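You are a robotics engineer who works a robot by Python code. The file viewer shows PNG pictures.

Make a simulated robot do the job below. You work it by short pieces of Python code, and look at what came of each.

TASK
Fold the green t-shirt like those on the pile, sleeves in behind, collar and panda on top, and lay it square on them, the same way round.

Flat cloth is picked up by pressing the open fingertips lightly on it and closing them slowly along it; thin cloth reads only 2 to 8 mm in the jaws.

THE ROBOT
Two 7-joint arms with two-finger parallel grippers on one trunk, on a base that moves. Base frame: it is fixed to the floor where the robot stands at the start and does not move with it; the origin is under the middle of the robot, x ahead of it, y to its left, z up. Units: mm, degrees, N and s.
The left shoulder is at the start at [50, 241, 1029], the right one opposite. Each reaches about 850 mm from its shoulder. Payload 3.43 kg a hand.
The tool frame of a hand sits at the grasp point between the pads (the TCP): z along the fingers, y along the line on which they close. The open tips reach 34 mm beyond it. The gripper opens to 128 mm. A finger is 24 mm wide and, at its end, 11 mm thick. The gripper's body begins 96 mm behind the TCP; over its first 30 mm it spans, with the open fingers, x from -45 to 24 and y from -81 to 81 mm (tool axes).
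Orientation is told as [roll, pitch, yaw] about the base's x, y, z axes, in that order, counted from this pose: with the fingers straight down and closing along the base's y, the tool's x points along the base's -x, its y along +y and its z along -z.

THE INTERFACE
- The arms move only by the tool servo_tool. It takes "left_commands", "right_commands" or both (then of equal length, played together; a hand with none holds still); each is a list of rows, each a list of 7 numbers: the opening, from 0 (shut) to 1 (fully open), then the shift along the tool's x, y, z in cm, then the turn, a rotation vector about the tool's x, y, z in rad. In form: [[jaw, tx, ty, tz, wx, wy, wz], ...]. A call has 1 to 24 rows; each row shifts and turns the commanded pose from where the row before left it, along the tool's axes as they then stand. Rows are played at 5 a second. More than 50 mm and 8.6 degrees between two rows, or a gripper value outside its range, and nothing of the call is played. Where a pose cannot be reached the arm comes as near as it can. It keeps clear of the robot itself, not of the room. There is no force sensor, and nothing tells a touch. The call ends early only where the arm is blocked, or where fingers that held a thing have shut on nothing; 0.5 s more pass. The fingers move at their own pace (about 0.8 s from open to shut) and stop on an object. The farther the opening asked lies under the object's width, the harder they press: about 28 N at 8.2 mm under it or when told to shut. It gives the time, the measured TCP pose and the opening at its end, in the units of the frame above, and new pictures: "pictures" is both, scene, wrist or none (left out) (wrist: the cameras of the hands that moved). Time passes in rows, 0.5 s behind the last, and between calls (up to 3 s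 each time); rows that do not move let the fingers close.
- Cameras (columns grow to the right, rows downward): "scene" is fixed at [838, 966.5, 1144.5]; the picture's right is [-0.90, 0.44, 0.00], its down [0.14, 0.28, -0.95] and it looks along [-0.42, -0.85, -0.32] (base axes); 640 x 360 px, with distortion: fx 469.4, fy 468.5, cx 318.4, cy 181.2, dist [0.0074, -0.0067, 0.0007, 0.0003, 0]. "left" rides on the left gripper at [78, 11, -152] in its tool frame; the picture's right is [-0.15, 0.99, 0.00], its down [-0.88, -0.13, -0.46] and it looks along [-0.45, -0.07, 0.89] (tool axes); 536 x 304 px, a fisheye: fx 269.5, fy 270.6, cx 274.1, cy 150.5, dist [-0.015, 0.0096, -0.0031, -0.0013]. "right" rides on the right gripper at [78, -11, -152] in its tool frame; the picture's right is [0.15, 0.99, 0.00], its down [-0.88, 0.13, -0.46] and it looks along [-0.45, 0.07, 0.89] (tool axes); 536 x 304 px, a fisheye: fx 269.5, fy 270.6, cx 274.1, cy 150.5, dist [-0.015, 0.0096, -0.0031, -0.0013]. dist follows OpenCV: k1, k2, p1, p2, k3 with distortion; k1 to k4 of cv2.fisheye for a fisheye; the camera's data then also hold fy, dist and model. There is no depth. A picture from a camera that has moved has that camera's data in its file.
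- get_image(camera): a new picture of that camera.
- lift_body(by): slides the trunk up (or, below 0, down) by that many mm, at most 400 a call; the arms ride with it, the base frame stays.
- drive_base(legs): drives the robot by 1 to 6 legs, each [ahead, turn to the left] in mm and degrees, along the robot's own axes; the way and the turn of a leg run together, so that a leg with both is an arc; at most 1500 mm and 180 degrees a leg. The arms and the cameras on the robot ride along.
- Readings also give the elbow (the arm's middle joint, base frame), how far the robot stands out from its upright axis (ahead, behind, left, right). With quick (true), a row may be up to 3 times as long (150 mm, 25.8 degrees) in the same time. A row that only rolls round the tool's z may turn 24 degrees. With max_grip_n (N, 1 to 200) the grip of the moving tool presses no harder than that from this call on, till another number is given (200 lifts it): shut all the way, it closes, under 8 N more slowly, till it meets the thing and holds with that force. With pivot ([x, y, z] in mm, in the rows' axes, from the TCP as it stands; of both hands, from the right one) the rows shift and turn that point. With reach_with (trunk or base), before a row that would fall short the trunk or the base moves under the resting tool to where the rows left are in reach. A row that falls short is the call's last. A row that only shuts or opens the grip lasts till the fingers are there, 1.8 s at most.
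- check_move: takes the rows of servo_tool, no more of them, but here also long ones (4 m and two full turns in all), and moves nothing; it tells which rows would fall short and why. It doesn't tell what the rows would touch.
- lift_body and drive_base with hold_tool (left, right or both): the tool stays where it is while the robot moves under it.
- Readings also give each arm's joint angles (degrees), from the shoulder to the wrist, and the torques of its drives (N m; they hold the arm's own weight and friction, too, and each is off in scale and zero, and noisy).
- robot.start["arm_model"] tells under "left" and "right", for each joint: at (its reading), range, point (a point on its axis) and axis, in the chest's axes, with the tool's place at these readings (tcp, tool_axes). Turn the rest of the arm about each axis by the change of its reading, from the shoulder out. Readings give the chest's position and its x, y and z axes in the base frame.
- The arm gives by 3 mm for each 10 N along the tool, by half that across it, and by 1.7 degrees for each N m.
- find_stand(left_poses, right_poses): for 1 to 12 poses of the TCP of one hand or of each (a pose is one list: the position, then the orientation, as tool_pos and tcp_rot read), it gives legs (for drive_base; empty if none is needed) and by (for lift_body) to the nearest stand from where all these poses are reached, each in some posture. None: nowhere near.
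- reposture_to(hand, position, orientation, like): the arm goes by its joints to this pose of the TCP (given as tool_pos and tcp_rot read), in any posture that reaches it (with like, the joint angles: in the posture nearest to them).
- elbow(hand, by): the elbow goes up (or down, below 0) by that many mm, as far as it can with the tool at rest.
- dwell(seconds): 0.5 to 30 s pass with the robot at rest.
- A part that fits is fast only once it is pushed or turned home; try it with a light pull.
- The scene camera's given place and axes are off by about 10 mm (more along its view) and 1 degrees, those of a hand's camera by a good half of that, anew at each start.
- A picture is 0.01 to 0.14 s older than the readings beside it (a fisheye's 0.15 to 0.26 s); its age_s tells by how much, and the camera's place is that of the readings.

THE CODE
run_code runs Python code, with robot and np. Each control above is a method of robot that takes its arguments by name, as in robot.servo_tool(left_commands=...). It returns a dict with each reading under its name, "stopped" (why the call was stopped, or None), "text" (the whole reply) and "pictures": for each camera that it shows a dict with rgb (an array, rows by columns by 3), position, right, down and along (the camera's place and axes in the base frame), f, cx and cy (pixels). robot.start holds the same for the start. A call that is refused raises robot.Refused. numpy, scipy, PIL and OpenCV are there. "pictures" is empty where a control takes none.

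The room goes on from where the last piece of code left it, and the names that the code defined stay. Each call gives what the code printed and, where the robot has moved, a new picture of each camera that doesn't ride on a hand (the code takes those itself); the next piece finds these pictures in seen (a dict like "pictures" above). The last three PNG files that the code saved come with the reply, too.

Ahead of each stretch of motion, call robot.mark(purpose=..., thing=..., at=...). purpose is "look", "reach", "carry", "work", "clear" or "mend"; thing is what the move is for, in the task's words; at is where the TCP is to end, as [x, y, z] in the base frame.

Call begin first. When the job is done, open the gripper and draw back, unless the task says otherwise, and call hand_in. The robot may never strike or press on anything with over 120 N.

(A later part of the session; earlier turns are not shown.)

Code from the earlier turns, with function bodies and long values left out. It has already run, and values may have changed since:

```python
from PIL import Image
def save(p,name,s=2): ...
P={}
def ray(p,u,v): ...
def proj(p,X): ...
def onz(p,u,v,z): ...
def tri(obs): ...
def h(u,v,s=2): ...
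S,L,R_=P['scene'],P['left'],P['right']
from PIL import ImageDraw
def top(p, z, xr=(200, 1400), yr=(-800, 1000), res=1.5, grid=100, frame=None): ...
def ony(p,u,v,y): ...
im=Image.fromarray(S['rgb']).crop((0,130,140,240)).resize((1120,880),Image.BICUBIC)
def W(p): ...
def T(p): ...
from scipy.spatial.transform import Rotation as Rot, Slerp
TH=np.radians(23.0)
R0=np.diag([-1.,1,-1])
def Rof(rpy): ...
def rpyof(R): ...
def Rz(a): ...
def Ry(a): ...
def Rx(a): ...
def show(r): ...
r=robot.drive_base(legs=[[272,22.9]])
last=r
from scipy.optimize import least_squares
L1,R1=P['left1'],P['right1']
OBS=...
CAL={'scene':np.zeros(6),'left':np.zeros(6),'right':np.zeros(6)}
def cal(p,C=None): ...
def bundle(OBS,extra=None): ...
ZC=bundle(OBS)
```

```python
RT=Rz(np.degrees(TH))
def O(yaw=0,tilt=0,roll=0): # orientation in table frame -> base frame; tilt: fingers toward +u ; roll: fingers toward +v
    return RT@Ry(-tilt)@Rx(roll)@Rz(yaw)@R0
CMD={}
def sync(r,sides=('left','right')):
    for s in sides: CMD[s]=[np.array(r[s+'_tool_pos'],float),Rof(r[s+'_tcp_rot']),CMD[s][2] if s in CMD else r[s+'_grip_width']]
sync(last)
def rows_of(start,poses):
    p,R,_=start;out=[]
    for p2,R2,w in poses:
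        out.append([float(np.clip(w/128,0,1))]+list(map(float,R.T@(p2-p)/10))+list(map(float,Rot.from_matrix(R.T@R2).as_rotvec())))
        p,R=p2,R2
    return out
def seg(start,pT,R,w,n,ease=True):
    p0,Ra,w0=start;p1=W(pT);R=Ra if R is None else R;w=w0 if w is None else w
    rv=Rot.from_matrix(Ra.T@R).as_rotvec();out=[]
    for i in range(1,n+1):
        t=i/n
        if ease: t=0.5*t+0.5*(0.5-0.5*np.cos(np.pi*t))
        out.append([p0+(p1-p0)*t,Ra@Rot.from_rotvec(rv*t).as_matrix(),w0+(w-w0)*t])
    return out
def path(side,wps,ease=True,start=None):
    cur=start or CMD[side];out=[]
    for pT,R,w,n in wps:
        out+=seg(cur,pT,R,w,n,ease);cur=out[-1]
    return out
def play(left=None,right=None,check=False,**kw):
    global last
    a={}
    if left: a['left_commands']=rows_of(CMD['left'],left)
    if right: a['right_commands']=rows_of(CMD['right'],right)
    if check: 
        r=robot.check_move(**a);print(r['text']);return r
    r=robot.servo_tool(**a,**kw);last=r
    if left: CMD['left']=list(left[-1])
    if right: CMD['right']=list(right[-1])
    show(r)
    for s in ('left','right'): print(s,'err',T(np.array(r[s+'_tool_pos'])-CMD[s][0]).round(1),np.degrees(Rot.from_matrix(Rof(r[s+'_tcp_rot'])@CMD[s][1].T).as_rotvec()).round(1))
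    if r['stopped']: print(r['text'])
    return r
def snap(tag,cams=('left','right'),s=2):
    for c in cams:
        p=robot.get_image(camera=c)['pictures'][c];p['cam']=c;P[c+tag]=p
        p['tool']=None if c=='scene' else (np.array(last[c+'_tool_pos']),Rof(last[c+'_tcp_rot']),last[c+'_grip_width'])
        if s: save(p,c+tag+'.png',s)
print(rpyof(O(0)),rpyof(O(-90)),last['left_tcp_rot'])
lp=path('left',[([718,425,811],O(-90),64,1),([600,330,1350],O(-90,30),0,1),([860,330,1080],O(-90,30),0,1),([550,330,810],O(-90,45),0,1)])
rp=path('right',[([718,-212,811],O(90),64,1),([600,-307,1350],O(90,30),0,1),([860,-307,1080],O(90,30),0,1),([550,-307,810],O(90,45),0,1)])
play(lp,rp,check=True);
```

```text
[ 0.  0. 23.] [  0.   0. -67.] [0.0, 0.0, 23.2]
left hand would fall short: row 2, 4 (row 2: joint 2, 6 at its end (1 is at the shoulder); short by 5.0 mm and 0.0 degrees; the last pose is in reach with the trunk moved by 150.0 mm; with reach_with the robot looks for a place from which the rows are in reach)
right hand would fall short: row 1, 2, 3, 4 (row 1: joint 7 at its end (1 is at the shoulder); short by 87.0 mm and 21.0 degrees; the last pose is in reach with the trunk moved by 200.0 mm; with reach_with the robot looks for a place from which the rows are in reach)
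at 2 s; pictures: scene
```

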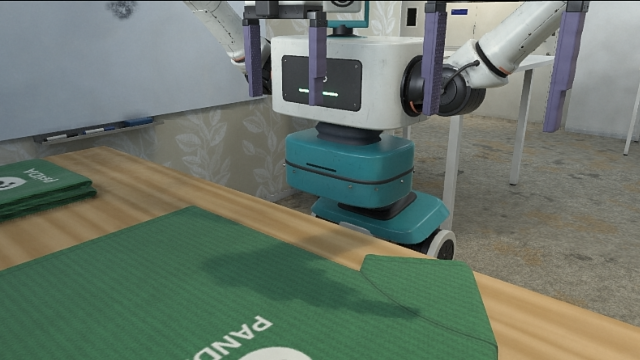

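```python
AM=robot.start['arm_model']
def fk(s,q):
    m=AM[s];R=np.eye(3);t=np.zeros(3);pts=[]
    for i in range(7):
        a=np.array(m['axis'][i]);a/=np.linalg.norm(a);c=np.array(m['point'][i])
        pts.append(R@c+t)
        Ri=Rot.from_rotvec(a*np.radians(q[i]-m['at'][i])).as_matrix()
        t=t+R@(c-Ri@c);R=R@Ri
    return R@np.array(m['tcp'])+t,R@np.array(m['tool_axes']).T,pts
def ik(s,q0,pT,R,chest=(264,-54,1029),head=0,wq=0.02,wl=0.3):
    Rc=Rz(head);pc=Rc.T@(np.array(pT,float)-chest);Rr=Rc.T@RT.T@R
    rg=np.array(AM[s]['range']);q0=np.clip(np.array(q0,float),rg[:,0]+.1,rg[:,1]-.1)
    def f(q):
        p,Rq,_=fk(s,q)
        lim=np.maximum(0,15-np.minimum(q-rg[:,0],rg[:,1]-q))
        return np.r_[p-pc,np.degrees(Rot.from_matrix(Rq@Rr.T).as_rotvec())*3,wq*(q-q0),wl*lim*0.2]
    so=least_squares(f,q0,bounds=(rg[:,0],rg[:,1]),max_nfev=40)
    return so.x,np.linalg.norm(so.fun[:3]),np.linalg.norm(so.fun[3:6])/3,Rc@fk(s,so.x)[2][3]+chest
def sim(s,wps,q=None,start=None,n=6,**k):
    q=last[s+'_joint angles'] if q is None else q;cur=start or CMD[s]
    for pT,R in wps:
        mx=0
        for c in seg(cur,pT,R,0,n,False):
            q,e,er,el=ik(s,q,T(c[0]),c[1],**k);mx=max(mx,e)
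        cur=c;print(s,pT,q.round(),'err',round(mx,1),round(er,1),'elbow',el.round())
    return q,cur
for cz in (1029,1130):
    print(cz)
    sim('left',[([718,425,811],O(-90)),([620,330,1340],O(-90,45)),([860,330,1080],O(-90,45)),([580,330,810],O(-90,45))],chest=(264,-54,cz))
    sim('right',[([718,-212,811],O(-90)),([620,-307,1340],O(-90,45)),([860,-307,1080],O(-90,45)),([580,-307,810],O(-90,45))],chest=(264,-54,cz))
```

```text
1029
left [718, 425, 811] [-40. 120.  22.  87. 115. -70. -81.] err 0.0 0.0 elbow [ 433.  451. 1140.]
left [620, 330, 1340] [   8.  135.   47.   72.  123. -100.  -74.] err 0.0 0.0 elbow [ 296.  395. 1259.]
left [860, 330, 1080] [-24. 128.  37.  90. 105. -55. -63.] err 0.0 0.0 elbow [ 411.  425. 1204.]
left [580, 330, 810] [-44.  37.  56. 144.  69. -73. -87.] err 18.1 7.6 elbow [157. 385. 849.]
right [718, -212, 811] [ 118.   32. -124.  103.  -69.   69.  -31.] err 0.0 0.0 elbow [ 558. -446. 1148.]
right [620, -307, 1340] [165.  40. -91.  78. -70. 112. -48.] err 0.0 0.0 elbow [ 381. -478. 1271.]
right [860, -307, 1080] [ 131.   48. -105.   96.  -95.   72.  -40.] err 0.0 0.0 elbow [ 486. -511. 1172.]
right [580, -307, 810] [ 142.   78. -146.  144. -109.   62.  -25.] err 52.0 21.9 elbow [ 373. -596. 1076.]
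1130
left [718, 425, 811] [-55. 124.  19.  85. 117. -54. -82.] err 0.0 0.0 elbow [ 470.  442. 1216.]
left [620, 330, 1340] [ 29. 133.  17.  99. 130. -81. -71.] err 0.0 0.0 elbow [ 226.  410. 1327.]
left [860, 330, 1080] [-22. 133.  16. 100. 102. -32. -54.] err 0.0 0.0 elbow [ 413.  410. 1322.]
left [580, 330, 810] [ 19. 108. -78. 143. -24. -39.  23.] err 0.0 0.0 elbow [ 293.  488. 1203.]
right [718, -212, 811] [ 108.   29. -129.  101.  -78.   58.  -27.] err 0.0 0.0 elbow [ 584. -432. 1202.]
right [620, -307, 1340] [159.  53. -90. 105. -70. 105. -35.] err 0.0 0.0 elbow [ 385. -531. 1319.]
right [860, -307, 1080] [ 123.   52. -110.  107. -107.   64.  -30.] err 0.0 0.0 elbow [ 490. -528. 1235.]
right [580, -307, 810] [ -44.   -7.    9.  144. -164.   50. -106.] err 36.5 7.3 elbow [ 115. -263.  894.]
at 2 s; pictures: none, as the robot has not moved
```

```python
robot.mark(purpose="reach",thing="green t-shirt, shoulder and hem on the near fold line",at=W([718,425,811]).tolist())
lp=path('left',[([670,395,1010],O(-30),80,6)])
rp=path('right',[([670,-165,1010],O(-22),80,6)])
play(lp,rp);snap('2')
lp=path('left',[([718,425,865],O(-90),66,9)])
rp=path('right',[([718,-210,865],O(-90),66,9)])
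play(lp,rp);snap('3')
save(P['right2'],'right2.png')
```

```text
stopped None; t 3.9; 
left T [ 670.3  394.8 1009.8] rot [0.2, 0.1, -7.0] w 79.7 q [-12.1, 128.0, 17.9, 88.4, 126.8, -93.2, -20.5] tq [6.77, 12.46, 3.76, -4.03, 0.03, 0.05, 0.06] elb [ 373.  428. 1217.]
right T [ 670.1 -165.4 1009.9] rot [0.2, 0.1, 1.2] w 79.9 q [125.5, 30.1, -95.4, 96.6, -58.0, 98.5, -90.5] tq [17.3, -1.65, 5.23, -1.99, -0.04, 0.1, 0.12] elb [ 542. -432. 1190.]
base [265.8 -51.5   0. ] 0.1 chest [ 264.  -54. 1030.] [460.0, 280.0, 550.0, 440.0]
left err [ 0.3 -0.2 -0.2] [ 0.2  0.1 -0. ]
right err [ 0.1 -0.4 -0.1] [0.2 0.1 0.2]
Traceback (most recent call last):
  File "code9", line 8, in <module>
    play(lp,rp);snap('3')
    ~~~~^^^^^^^
  File "code7", line 35, in play
    r=robot.servo_tool(**a,**kw);last=r
Refused: row 4 steps farther than a row can; nothing moved
at 4 s; pictures: scene, left2.png, right2.png
```

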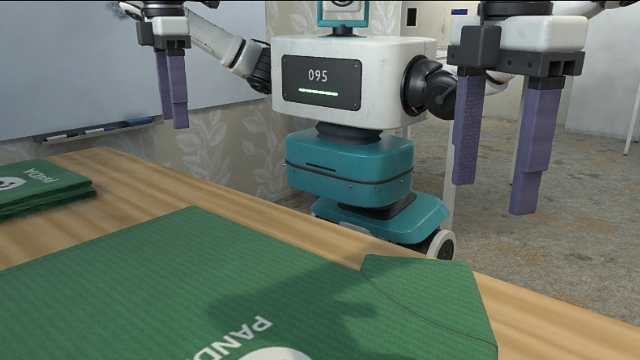

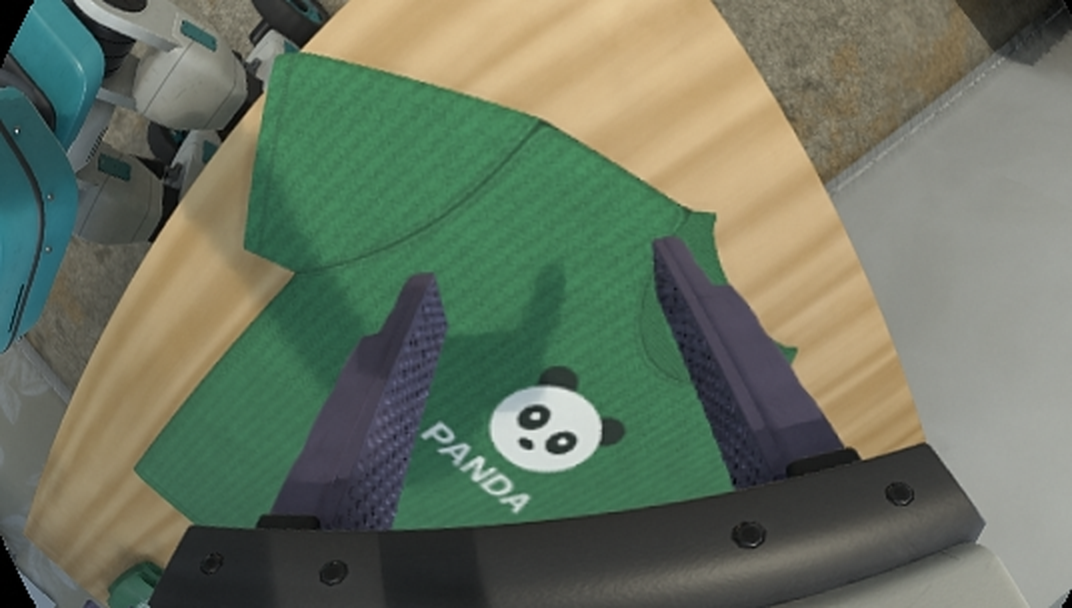

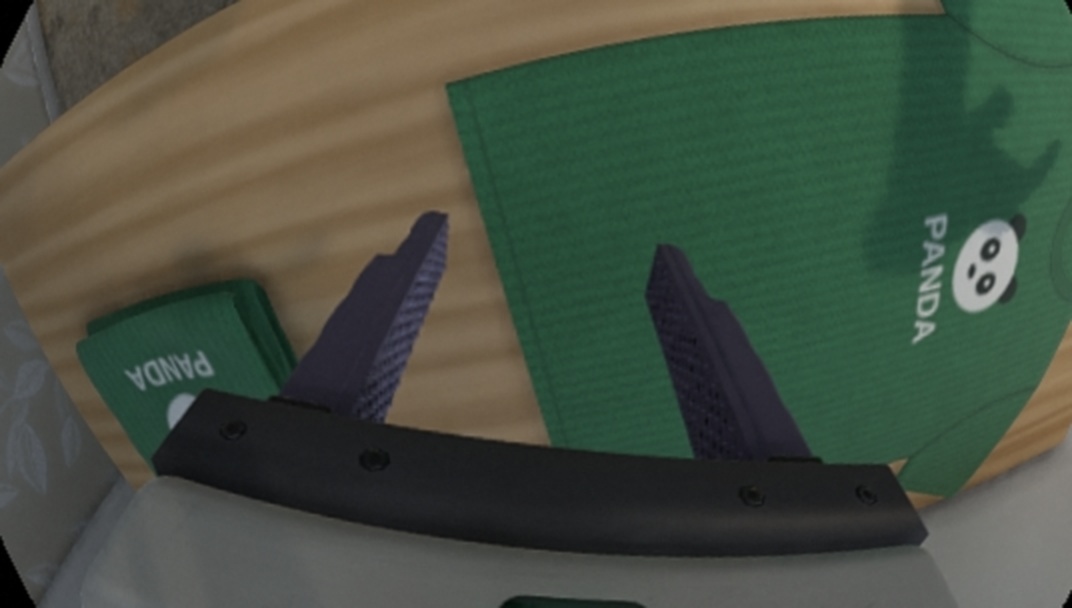

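```python
lp=path('left',[([718,425,865],O(-90),66,11)])
rp=path('right',[([718,-210,865],O(-90),66,11)])
play(lp,rp);snap('3')
snap('3',('scene',))
```

```text
stopped None; t 6.7; 
left T [718.8 425.5 865.2] rot [-0.1, 0.0, -67.0] w 65.9 q [-35.9, 120.3, 25.4, 85.3, 115.8, -78.9, -81.7] tq [8.76, 10.24, 4.05, -2.96, -0.06, 0.06, 0.06] elb [ 424.  451. 1151.]
right T [ 718.7 -210.2  864.9] rot [-0.1, 0.1, -67.1] w 67.7 q [119.6, 34.2, -115.7, 100.8, -67.1, 78.4, -31.1] tq [18.63, -1.14, 5.77, -1.19, -0.06, -0.02, 0.03] elb [ 550. -454. 1154.]
base [265.8 -51.5   0. ] 0.1 chest [ 264.  -54. 1029.] [520.0, 280.0, 580.0, 470.0]
left err [0.8 0.5 0.2] [-0.   0.1 -0. ]
right err [ 0.7 -0.2 -0.1] [ 0.1  0.1 -0.1]
at 7 s; pictures: scene, left3.png, right3.png, scene3.png
```

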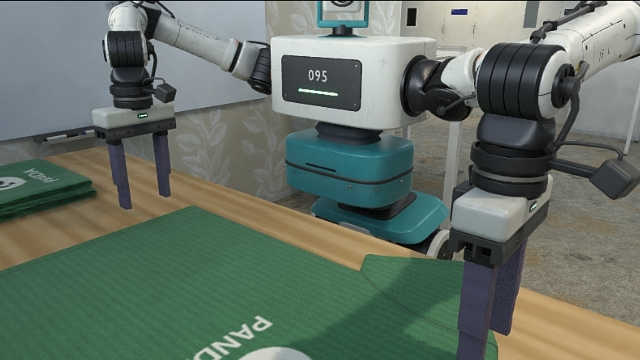

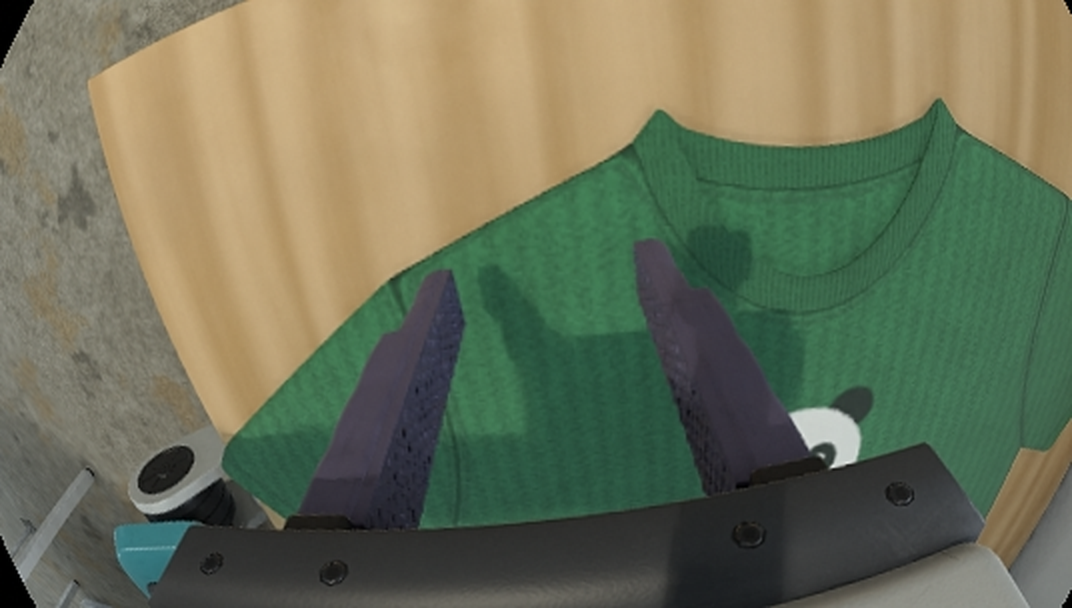

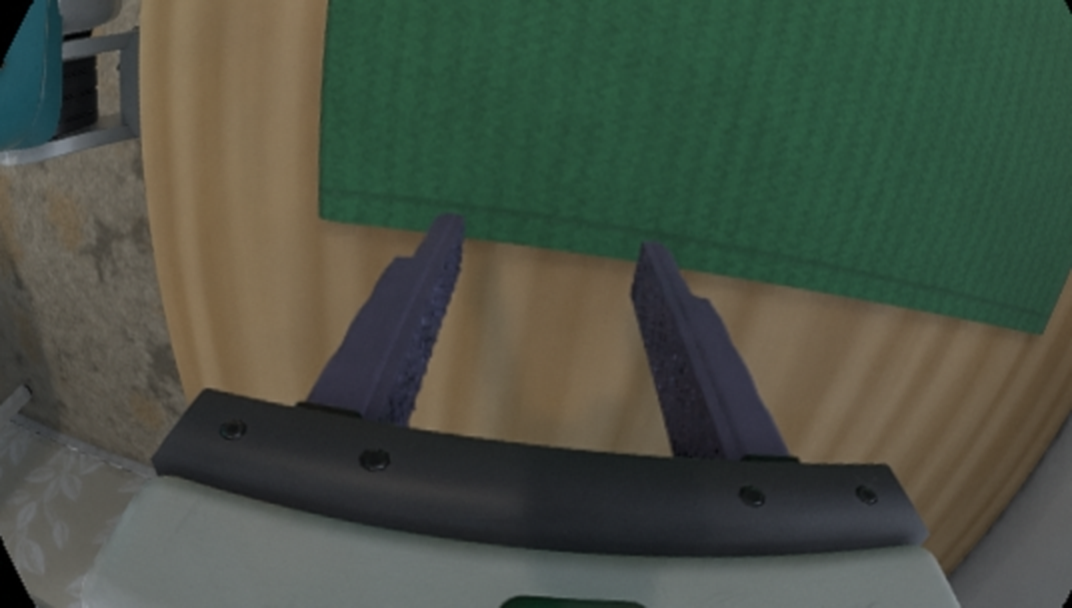

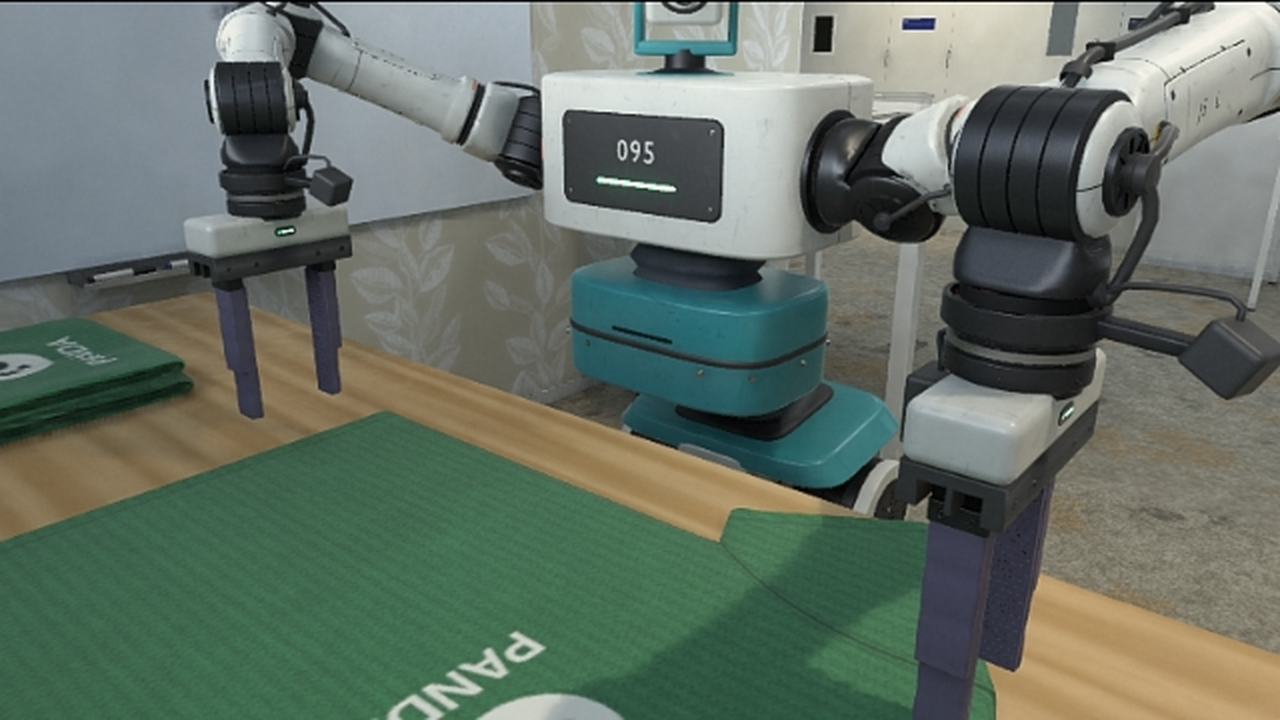

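```python
L2,R2,L3,R3=P['left2'],P['right2'],P['left3'],P['right3']
OBS['slv_low']+=[(L2,245,247)]
OBS['armpit']+=[(L2,296,272),(R2,945,14)]
OBS['shoulder']+=[(L2,539,119),(L3,390,280)]
OBS['neck1']+=[(L2,716,213),(L3,659,108)]
OBS['neck2']+=[(L2,798,349),(L3,940,97)]
OBS['hem1']+=[(L2,134,469),(R2,446,85),(R3,319,218)]
OBS['hem2']=[(R3,1043,334)]
OBS['eye1']+=[(L2,534,416),(R2,991,249)]
OBS['eye2']+=[(L2,562,442),(R2,986,283),(L3,822,458)]
OBS['nose']+=[(L2,526,443),(R2,971,271)]
OBS['t_cornerL']+=[(L3,89,80)]
OBS['t_cornerR']+=[(L2,26,537)]
OBS['armpit2']=[(L3,1021,447),(R2,906,458)]
def tipw(p,sx,sy,off=0):
    t,R,w=p['tool'];return t+R@np.array([sx,sy*(w/2+off),34])
FT=[(S,tipw(R3,0,-1,5.5),253,415),(S,tipw(R3,0,1,5.5),331,391)]
print(T(tipw(R3,0,-1,5.5)),T(tipw(R3,0,1,5.5)))
```

```text
[ 679.28116918 -210.0986633   830.96878214] [ 757.98092987 -210.2357807   830.831425  ]
at 7 s; pictures: none, as the robot has not moved
```

```python
ZC=bundle(OBS)
ims=[]
for p in (L3,R3):
    im=Image.fromarray(p['rgb']).crop((190,90,370,190)).resize((1080,600),Image.BICUBIC);d=ImageDraw.Draw(im)
    for sx in(-12,12):
        for sy in (-1,1):
            for off in (0,11):
                u,v=(proj(cal(p),tipw(p,sx,sy,off))[0]+.5-[190,90])*6;d.ellipse([u-3,v-3,u+3,v+3],fill='red')
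    ims.append(np.array(im))
Image.fromarray(np.vstack(ims)).save('a.png')
im=Image.fromarray(P['scene3']['rgb']).crop((100,160,200,230)).resize((1000,700),Image.BICUBIC);d=ImageDraw.Draw(im)
for sx in(-12,12):
    for sy in (-1,1):
        for off in (0,11):
            u,v=(proj(cal(S),tipw(R3,sx,sy,off))[0]+.5-[100,160])*10;d.ellipse([u-3,v-3,u+3,v+3],fill='red')
im.save('b.png')
```

```text
{'scene': array([-1.61, -5.51, 20.9 , -0.39,  0.9 , -0.08]), 'left': array([-0.15, -4.64,  2.18,  0.83,  0.38,  0.73]), 'right': array([ 1.3 , -0.93, -6.64, -0.81, -0.32, -0.17])} z 782.1 +- 4.2 rms 1.03
slv_low [556.8 170.5 782.1]
armpit [602.9 189.2 782.1]
shoulder [642.  415.1 782.1]
neck1 [776.7 475.2 782.1]
neck2 [931.3 474.2 782.1]
hem1 [ 602.6 -226.   782.1]
eye1 [833.1 251.1 782.1]
eye2 [872.9 250.9 782.1]
nose [852.5 225.  782.1]
t_cornerL [487.7 564.4 782.1]
t_cornerR [ 482.2 -848.6  782.1]
hem2 [1100.5 -228.2  782.1]
armpit2 [1102.   184.2  782.1]
at 7 s; pictures: a.png, b.png
```

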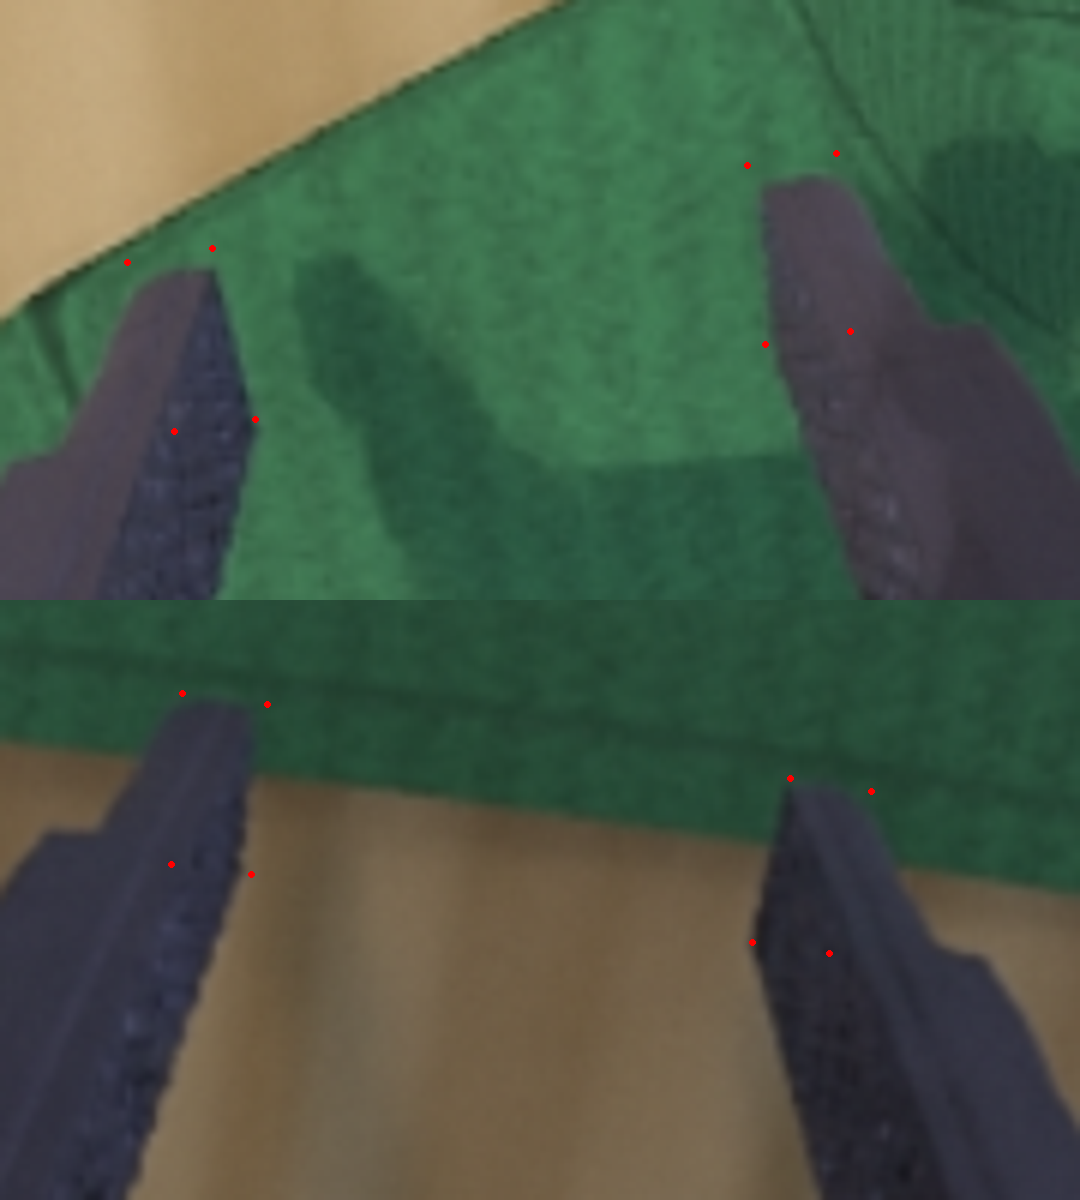

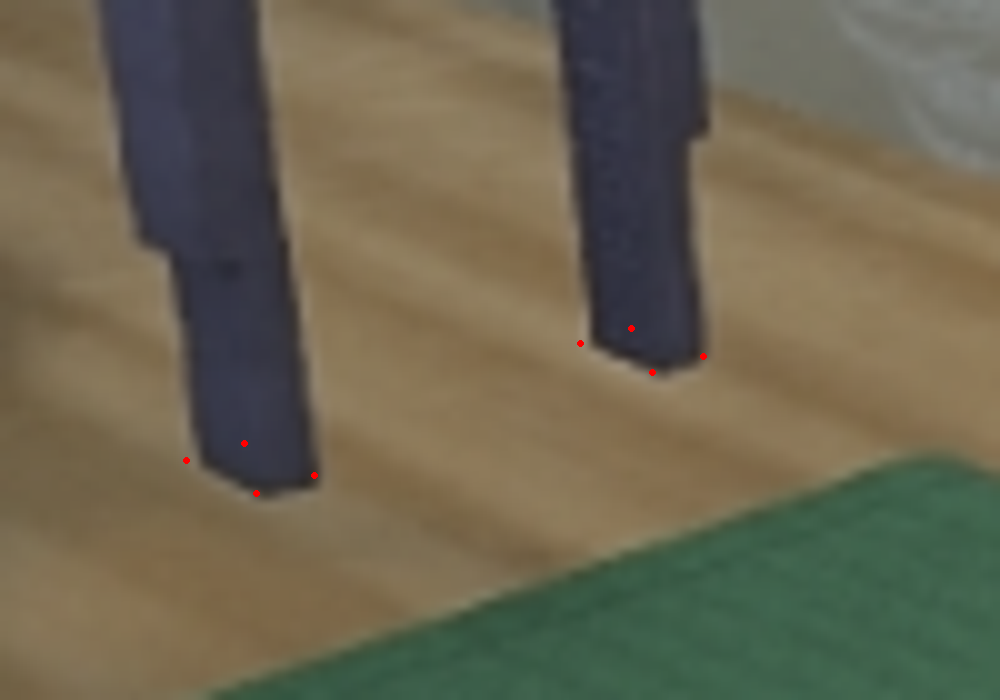

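```python
def c6(u,v): return ((u+.5)/6-.5+190,(v+.5)/6-.5+90)
FT=[(S,tipw(R3,12,1,0),(126.2,209.3)),(S,tipw(R3,12,-1,11),(165.9,197.1)),
    (L3,tipw(L3,0,-1),c6(235,342)),(L3,tipw(L3,0,1),c6(766,266)),(R3,tipw(R3,0,-1),c6(248,182)),(R3,tipw(R3,0,1),c6(770,264))]
FT[0]=(S,tipw(R3,12,1,11),(125.9,209.3)); FT[1]=(S,tipw(R3,12,-1,0),(165.9,197.1))
def extra(C):
    return np.concatenate([(proj(cal(p,C),X)[0]-uv)/0.6 for p,X,uv in FT])
print(extra(CAL).round(1))
ZC=bundle(OBS,extra);print(extra(CAL).round(1))
for nm,o in [('P letter foot',[(S,112,365),(R1,83,303),(R2,212,375)]),('A foot',[(S,47,345),(R1,20,292),(R2,124,373)])]:
    X,e=tri([(cal(p),*h(u,v)) for p,u,v in o]);print(nm,T(X).round(),e)
a=top(cal(R2),820,(650,1100),(-800,-350),0.7,50,W);b=top(cal(R1),820,(650,1100),(-800,-350),0.7,50,W);c=top(cal(S),820,(650,1100),(-800,-350),0.7,50,W);d=top(cal(L1),820,(650,1100),(-800,-350),0.7,50,W)
Image.fromarray(np.vstack([np.hstack([a,b]),np.hstack([c,d])])).save('a.png')
top(cal(L3),ZC,(550,1200),(100,550),0.6,50,W).save('b.png')
```

```text
[-1.3 -0.7 -1.9 -0.6 -0.4 -1.8 -2.5 -2.6  2.9  2.5  0.2 -0.7]
{'scene': array([ -1.1 , -10.42,  18.92,  -0.79,   0.84,   0.22]), 'left': array([-0.94, -5.78,  3.7 ,  0.79,  0.48,  0.66]), 'right': array([ 1.9 , -0.86, -4.77, -0.77, -0.33, -0.25])} z 780.5 +- 1.1 rms 1.03
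slv_low [557.1 170.4 780.5]
armpit [603.  189.2 780.5]
shoulder [641.7 415.2 780.5]
neck1 [776.2 475.5 780.5]
neck2 [930.7 474.8 780.5]
hem1 [ 603.4 -226.2  780.5]
eye1 [833.1 251.4 780.5]
eye2 [872.9 251.2 780.5]
nose [852.5 225.3 780.5]
t_cornerL [487.5 564.1 780.5]
t_cornerR [ 484.  -848.2  780.5]
hem2 [1100.4 -228.3  780.5]
armpit2 [1102.1  185.   780.5]
[ 0.3 -0.2 -0.7 -0.6  0.1  0.2 -0.8 -0.5  1.1  2.1 -0.4 -0.7]
P letter foot [ 766. -504.  821.] [11.1, 3.9, 7.2]
A foot [ 768. -661.  808.] [4.8, 13.8, 12.6]
at 7 s; pictures: a.png, b.png
```

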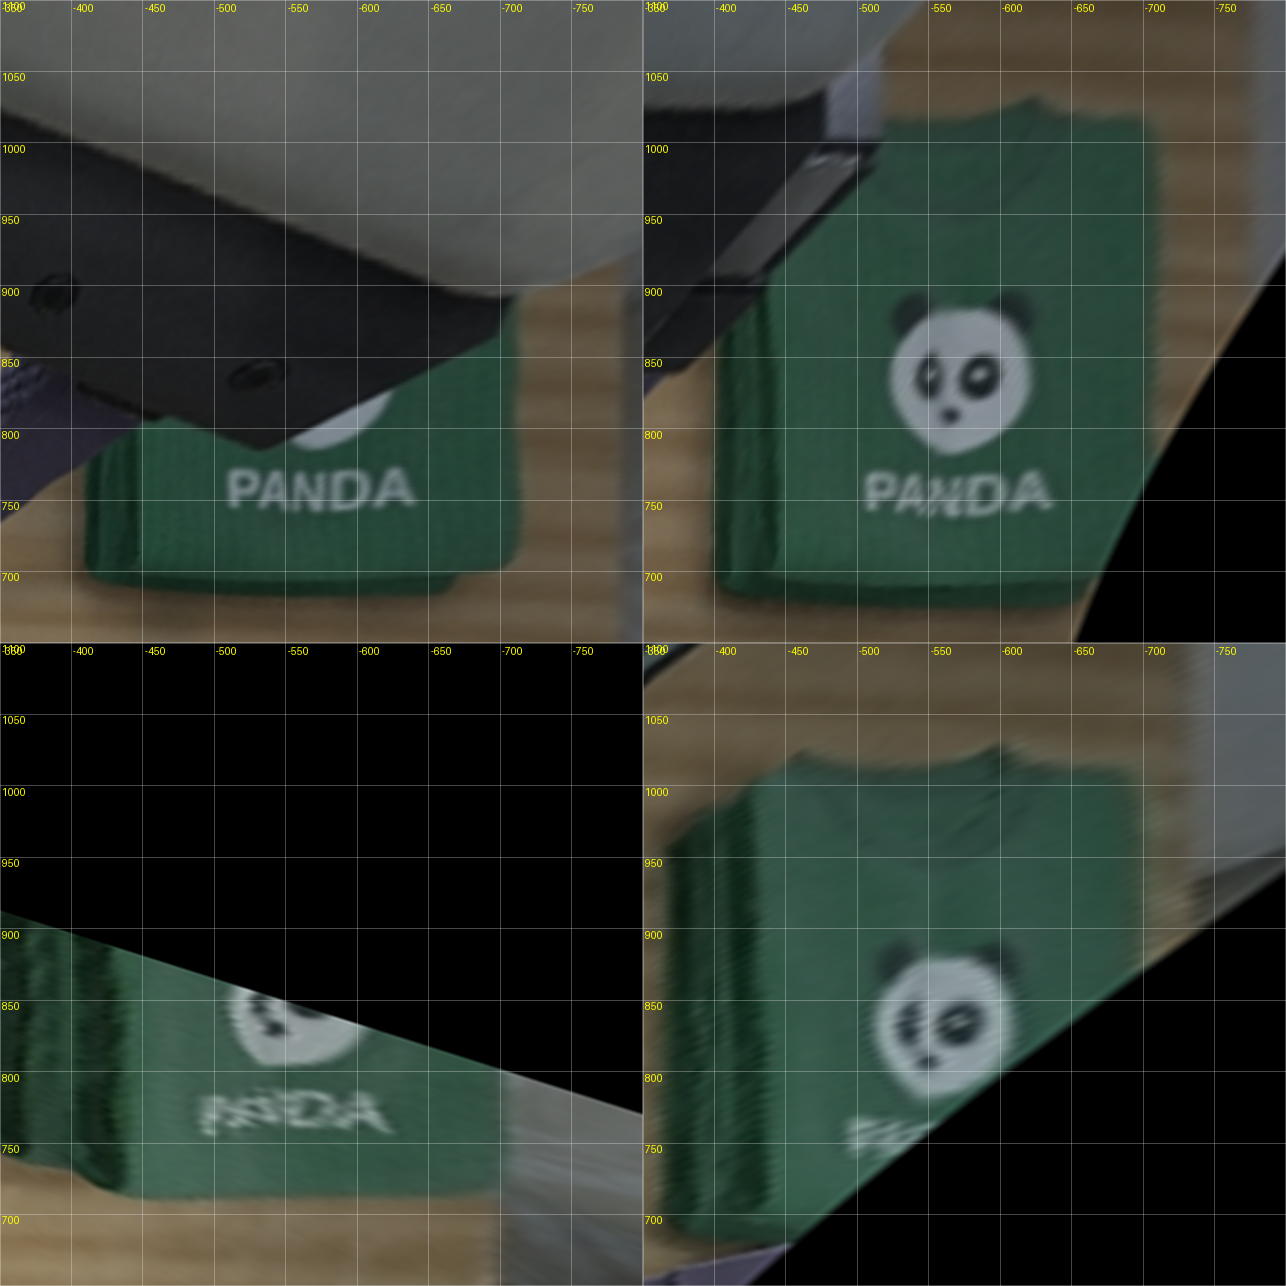

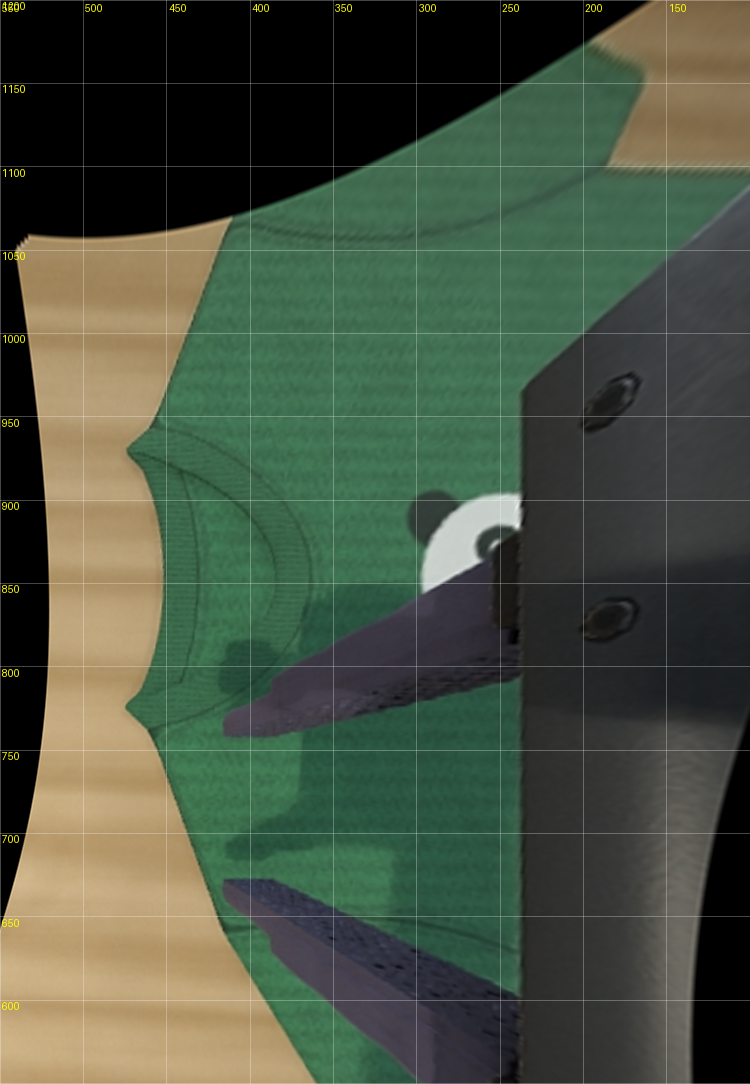

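```python
def jac(s,q):
    p0,Rq,_=fk(s,q);J=[]
    for i in range(7):
        q2=np.array(q,float);q2[i]+=0.01;J.append((fk(s,q2)[0]-p0)/np.radians(0.01)/1000)
    return np.array(J) # 7x3
def force(s,ra,rb):
    J=jac(s,rb[s+'_joint angles']);dt=np.array(rb[s+'_joint torques'])-ra[s+'_joint torques']
    w=np.array([1,1,2,2,4,4,4.])
    return (-np.linalg.lstsq(J*w[:,None],dt*w,rcond=None)[0]).round(1)
robot.mark(purpose="reach",thing="green t-shirt, shoulder and hem on the near fold line",at=W([713,413,812]).tolist())
ra=play(path('left',[([712.5,413,818],None,None,5)]),path('right',[([712.5,-207,818],None,None,5)]))
rb=play(path('left',[([712.5,413,813],None,None,3)]),path('right',[([712.5,-207,813],None,None,3)]))
print([force(s,ra,rb) for s in('left','right')])
snap('4')
```

```text
stopped None; t 8.4; 
left T [713.  413.2 818.4] rot [-0.2, 0.0, -67.0] w 65.9 q [-39.7, 119.0, 24.2, 89.9, 113.2, -72.3, -78.1] tq [8.88, 9.69, 4.15, -3.11, 0.02, -0.02, 0.01] elb [ 428.  455. 1139.]
right T [ 713.6 -207.2  818.4] rot [0.0, 0.1, -67.1] w 63.5 q [115.2, 34.0, -117.7, 103.3, -72.0, 73.3, -28.2] tq [18.69, -1.33, 5.6, -0.41, -0.02, 0.01, 0.12] elb [ 561. -453. 1135.]
base [264.1 -54.7   0. ] 0.2 chest [ 264.  -54. 1029.] [520.0, 280.0, 570.0, 470.0]
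left err [0.5 0.2 0.4] [-0.1  0.2  0. ]
right err [ 1.1 -0.2  0.4] [ 0.1  0.  -0.1]
stopped None; t 9.5; 
left T [713.  413.1 816.3] rot [0.1, 0.0, -67.0] w 65.9 q [-40.1, 119.0, 24.2, 89.9, 113.0, -71.8, -78.1] tq [6.77, 9.25, 3.19, -2.07, 0.12, 0.27, 0.01] elb [ 429.  455. 1138.]
right T [ 713.6 -207.1  817. ] rot [0.1, 0.1, -67.1] w 66.2 q [114.9, 33.9, -117.8, 103.3, -72.3, 73.1, -28.1] tq [14.0, -2.87, 3.72, 0.04, 0.06, -0.07, 0.07] elb [ 561. -453. 1134.]
base [264.1 -54.6   0. ] 0.2 chest [ 263.  -54. 1029.] [520.0, 280.0, 570.0, 470.0]
left err [0.5 0.1 3.3] [ 0.  -0.1 -0. ]
right err [ 1.1 -0.1  4. ] [ 0.1 -0.1 -0.1]
[array([-1. ,  1.1,  5.6]), array([-0.2, -1. ,  8.8])]
at 10 s; pictures: scene, left4.png, right4.png
```

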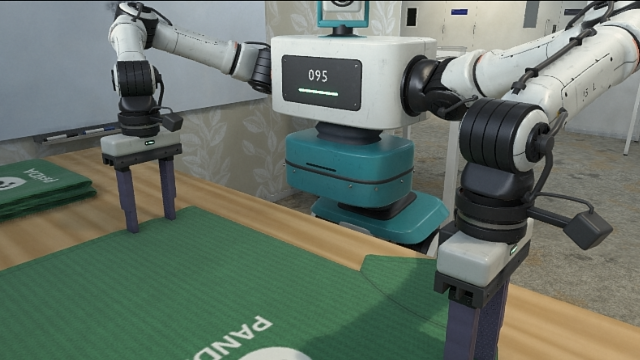

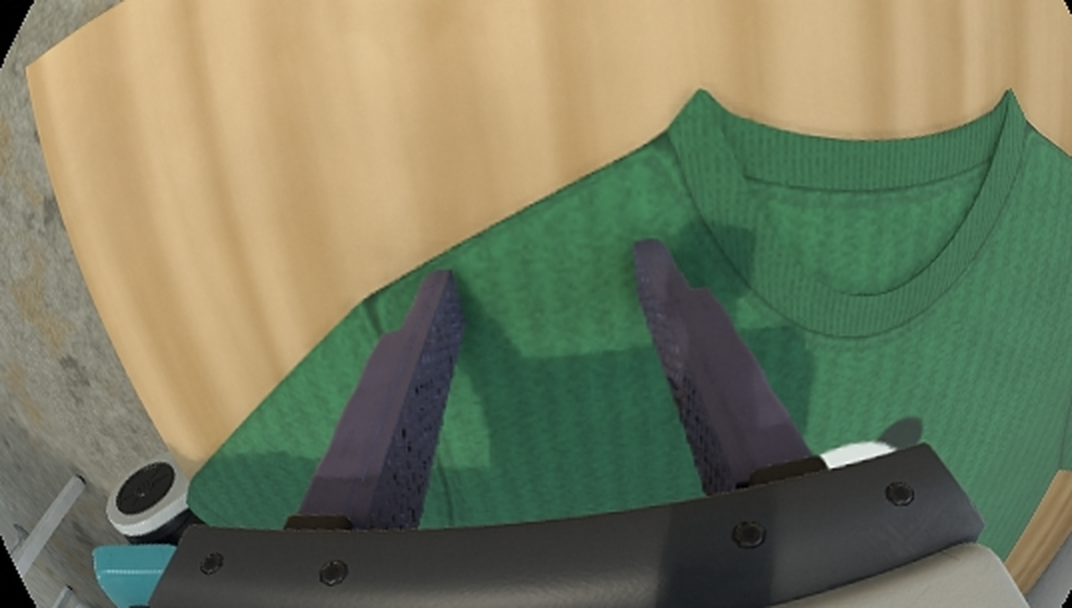

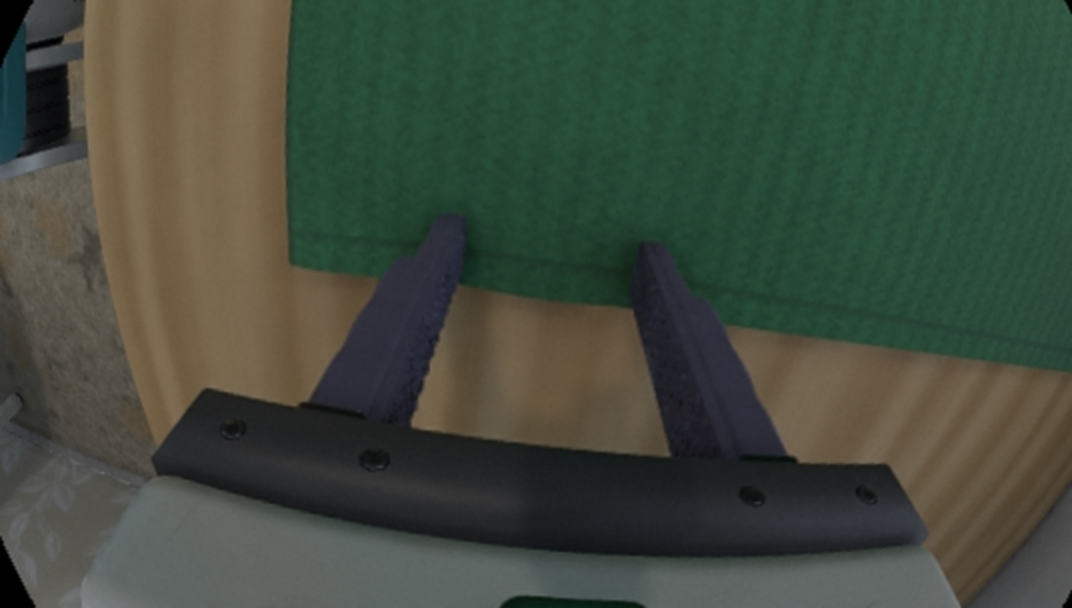

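```python
robot.mark(purpose="work",thing="green t-shirt: pinch the near fold line",at=W([713,413,814]).tolist())
play(path('left',[([712.5,413,813.5],None,0,11)],ease=False),path('right',[([712.5,-207,814],None,0,11)],ease=False))
snap('5');snap('5',('scene',))
```

```text
stopped None; t 19.2; 
left T [713.4 412.5 816.4] rot [0.5, -0.1, -67.1] w 7.6 q [-39.7, 118.7, 24.1, 90.3, 112.7, -71.5, -77.9] tq [6.72, 9.11, 2.95, -2.54, -0.17, 0.03, 0.01] elb [ 427.  455. 1137.]
right T [ 713.4 -206.5  817.1] rot [-0.1, 0.0, -66.8] w 7.9 q [114.8, 33.7, -117.6, 103.1, -72.1, 73.4, -28.4] tq [15.2, -1.4, 3.8, -0.54, -0.27, 0.0, 0.1] elb [ 561. -452. 1133.]
base [264.1 -54.7   0. ] 0.2 chest [ 263.  -54. 1029.] [510.0, 280.0, 580.0, 470.0]
left err [ 0.9 -0.5  2.9] [ 0.1 -0.5 -0.1]
right err [0.9 0.5 3.1] [-0.   0.1  0.2]
at 19 s; pictures: scene, left5.png, right5.png, scene5.png
```

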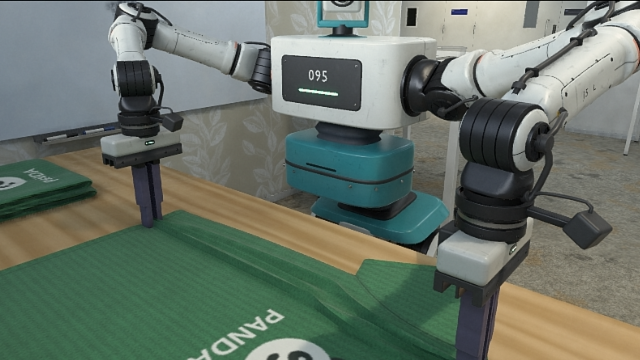

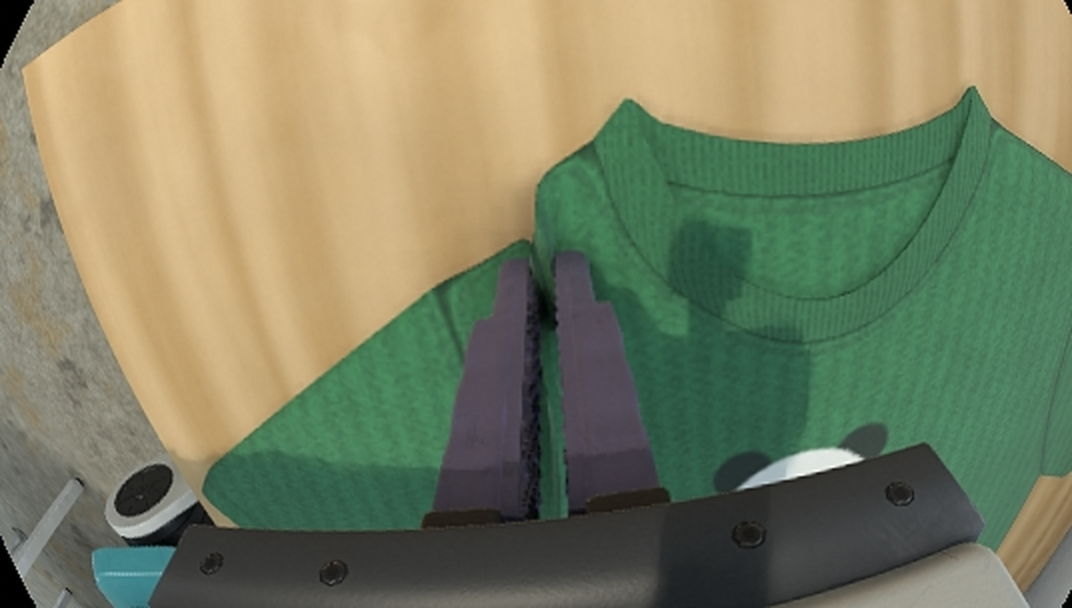

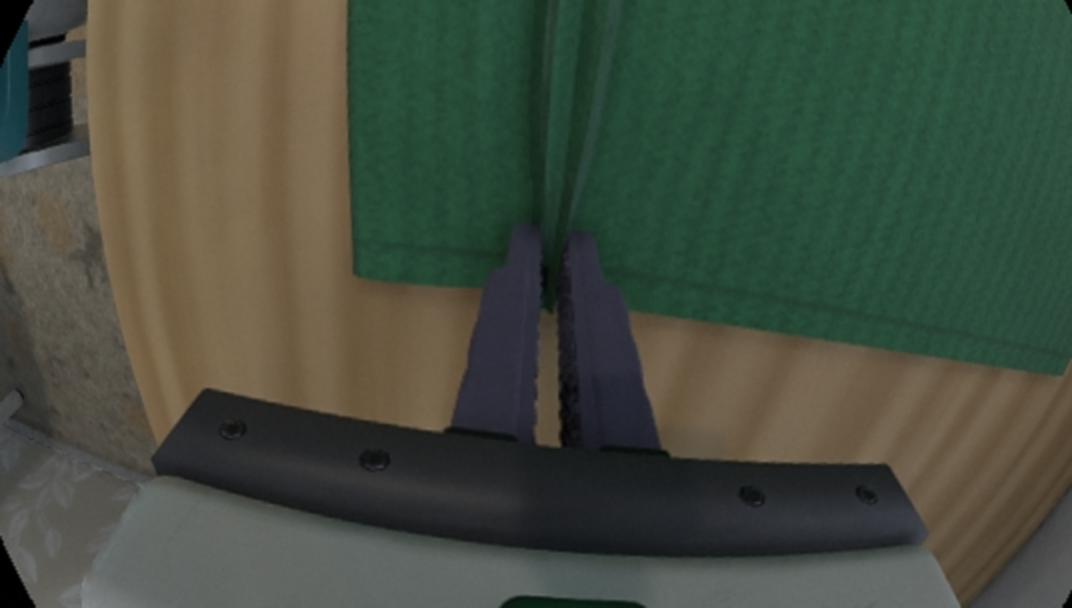

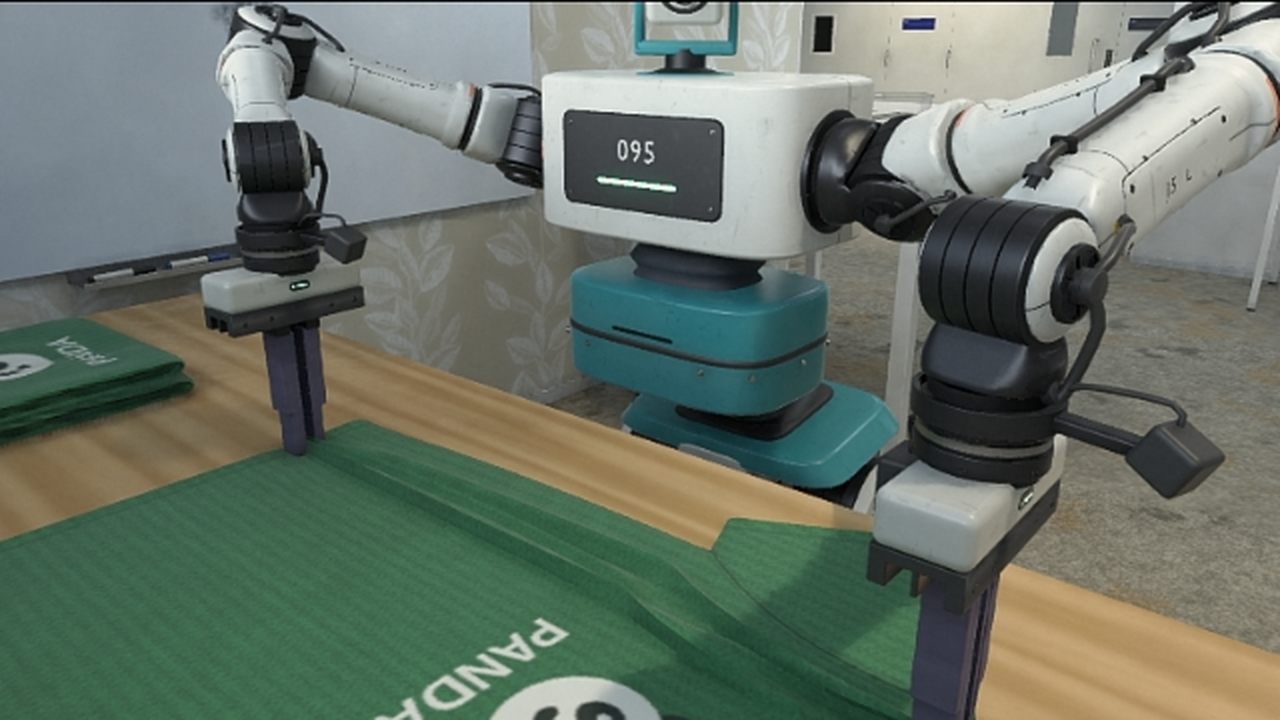

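```python
robot.mark(purpose="work",thing="green t-shirt: lift by the near fold line so the near sleeve hangs behind",at=W([645,268,1325]).tolist())
r=robot.lift_body(by=130);last=r;show(r);sync(r)
snap('6');snap('6',('scene',))
lp=path('left',[([645,270,1325],O(-90,28),0,16)]);rp=path('right',[([645,-355,1325],O(-90,28),0,16)])
play(lp,rp,check=True);
```

```text
stopped None; t 21.4; 
left T [713.1 413.1 942.3] rot [0.2, 0.0, -67.1] w 7.2 q [-39.3, 119.3, 22.7, 90.4, 113.4, -70.7, -78.2] tq [8.92, 10.86, 4.3, -3.63, -0.06, -0.18, 0.01] elb [ 428.  454. 1269.]
right T [ 713.5 -206.7  943.7] rot [-0.2, -0.1, -66.8] w 7.9 q [115.4, 33.4, -118.6, 103.2, -71.7, 72.6, -28.5] tq [19.39, -1.53, 5.96, -1.02, 0.01, 0.24, 0.03] elb [ 561. -451. 1264.]
base [264.1 -54.7   0. ] 0.2 chest [ 264.  -54. 1158.] [520.0, 280.0, 570.0, 470.0]
every row is in reach
at 22 s; pictures: scene, left6.png, right6.png, scene6.png
```

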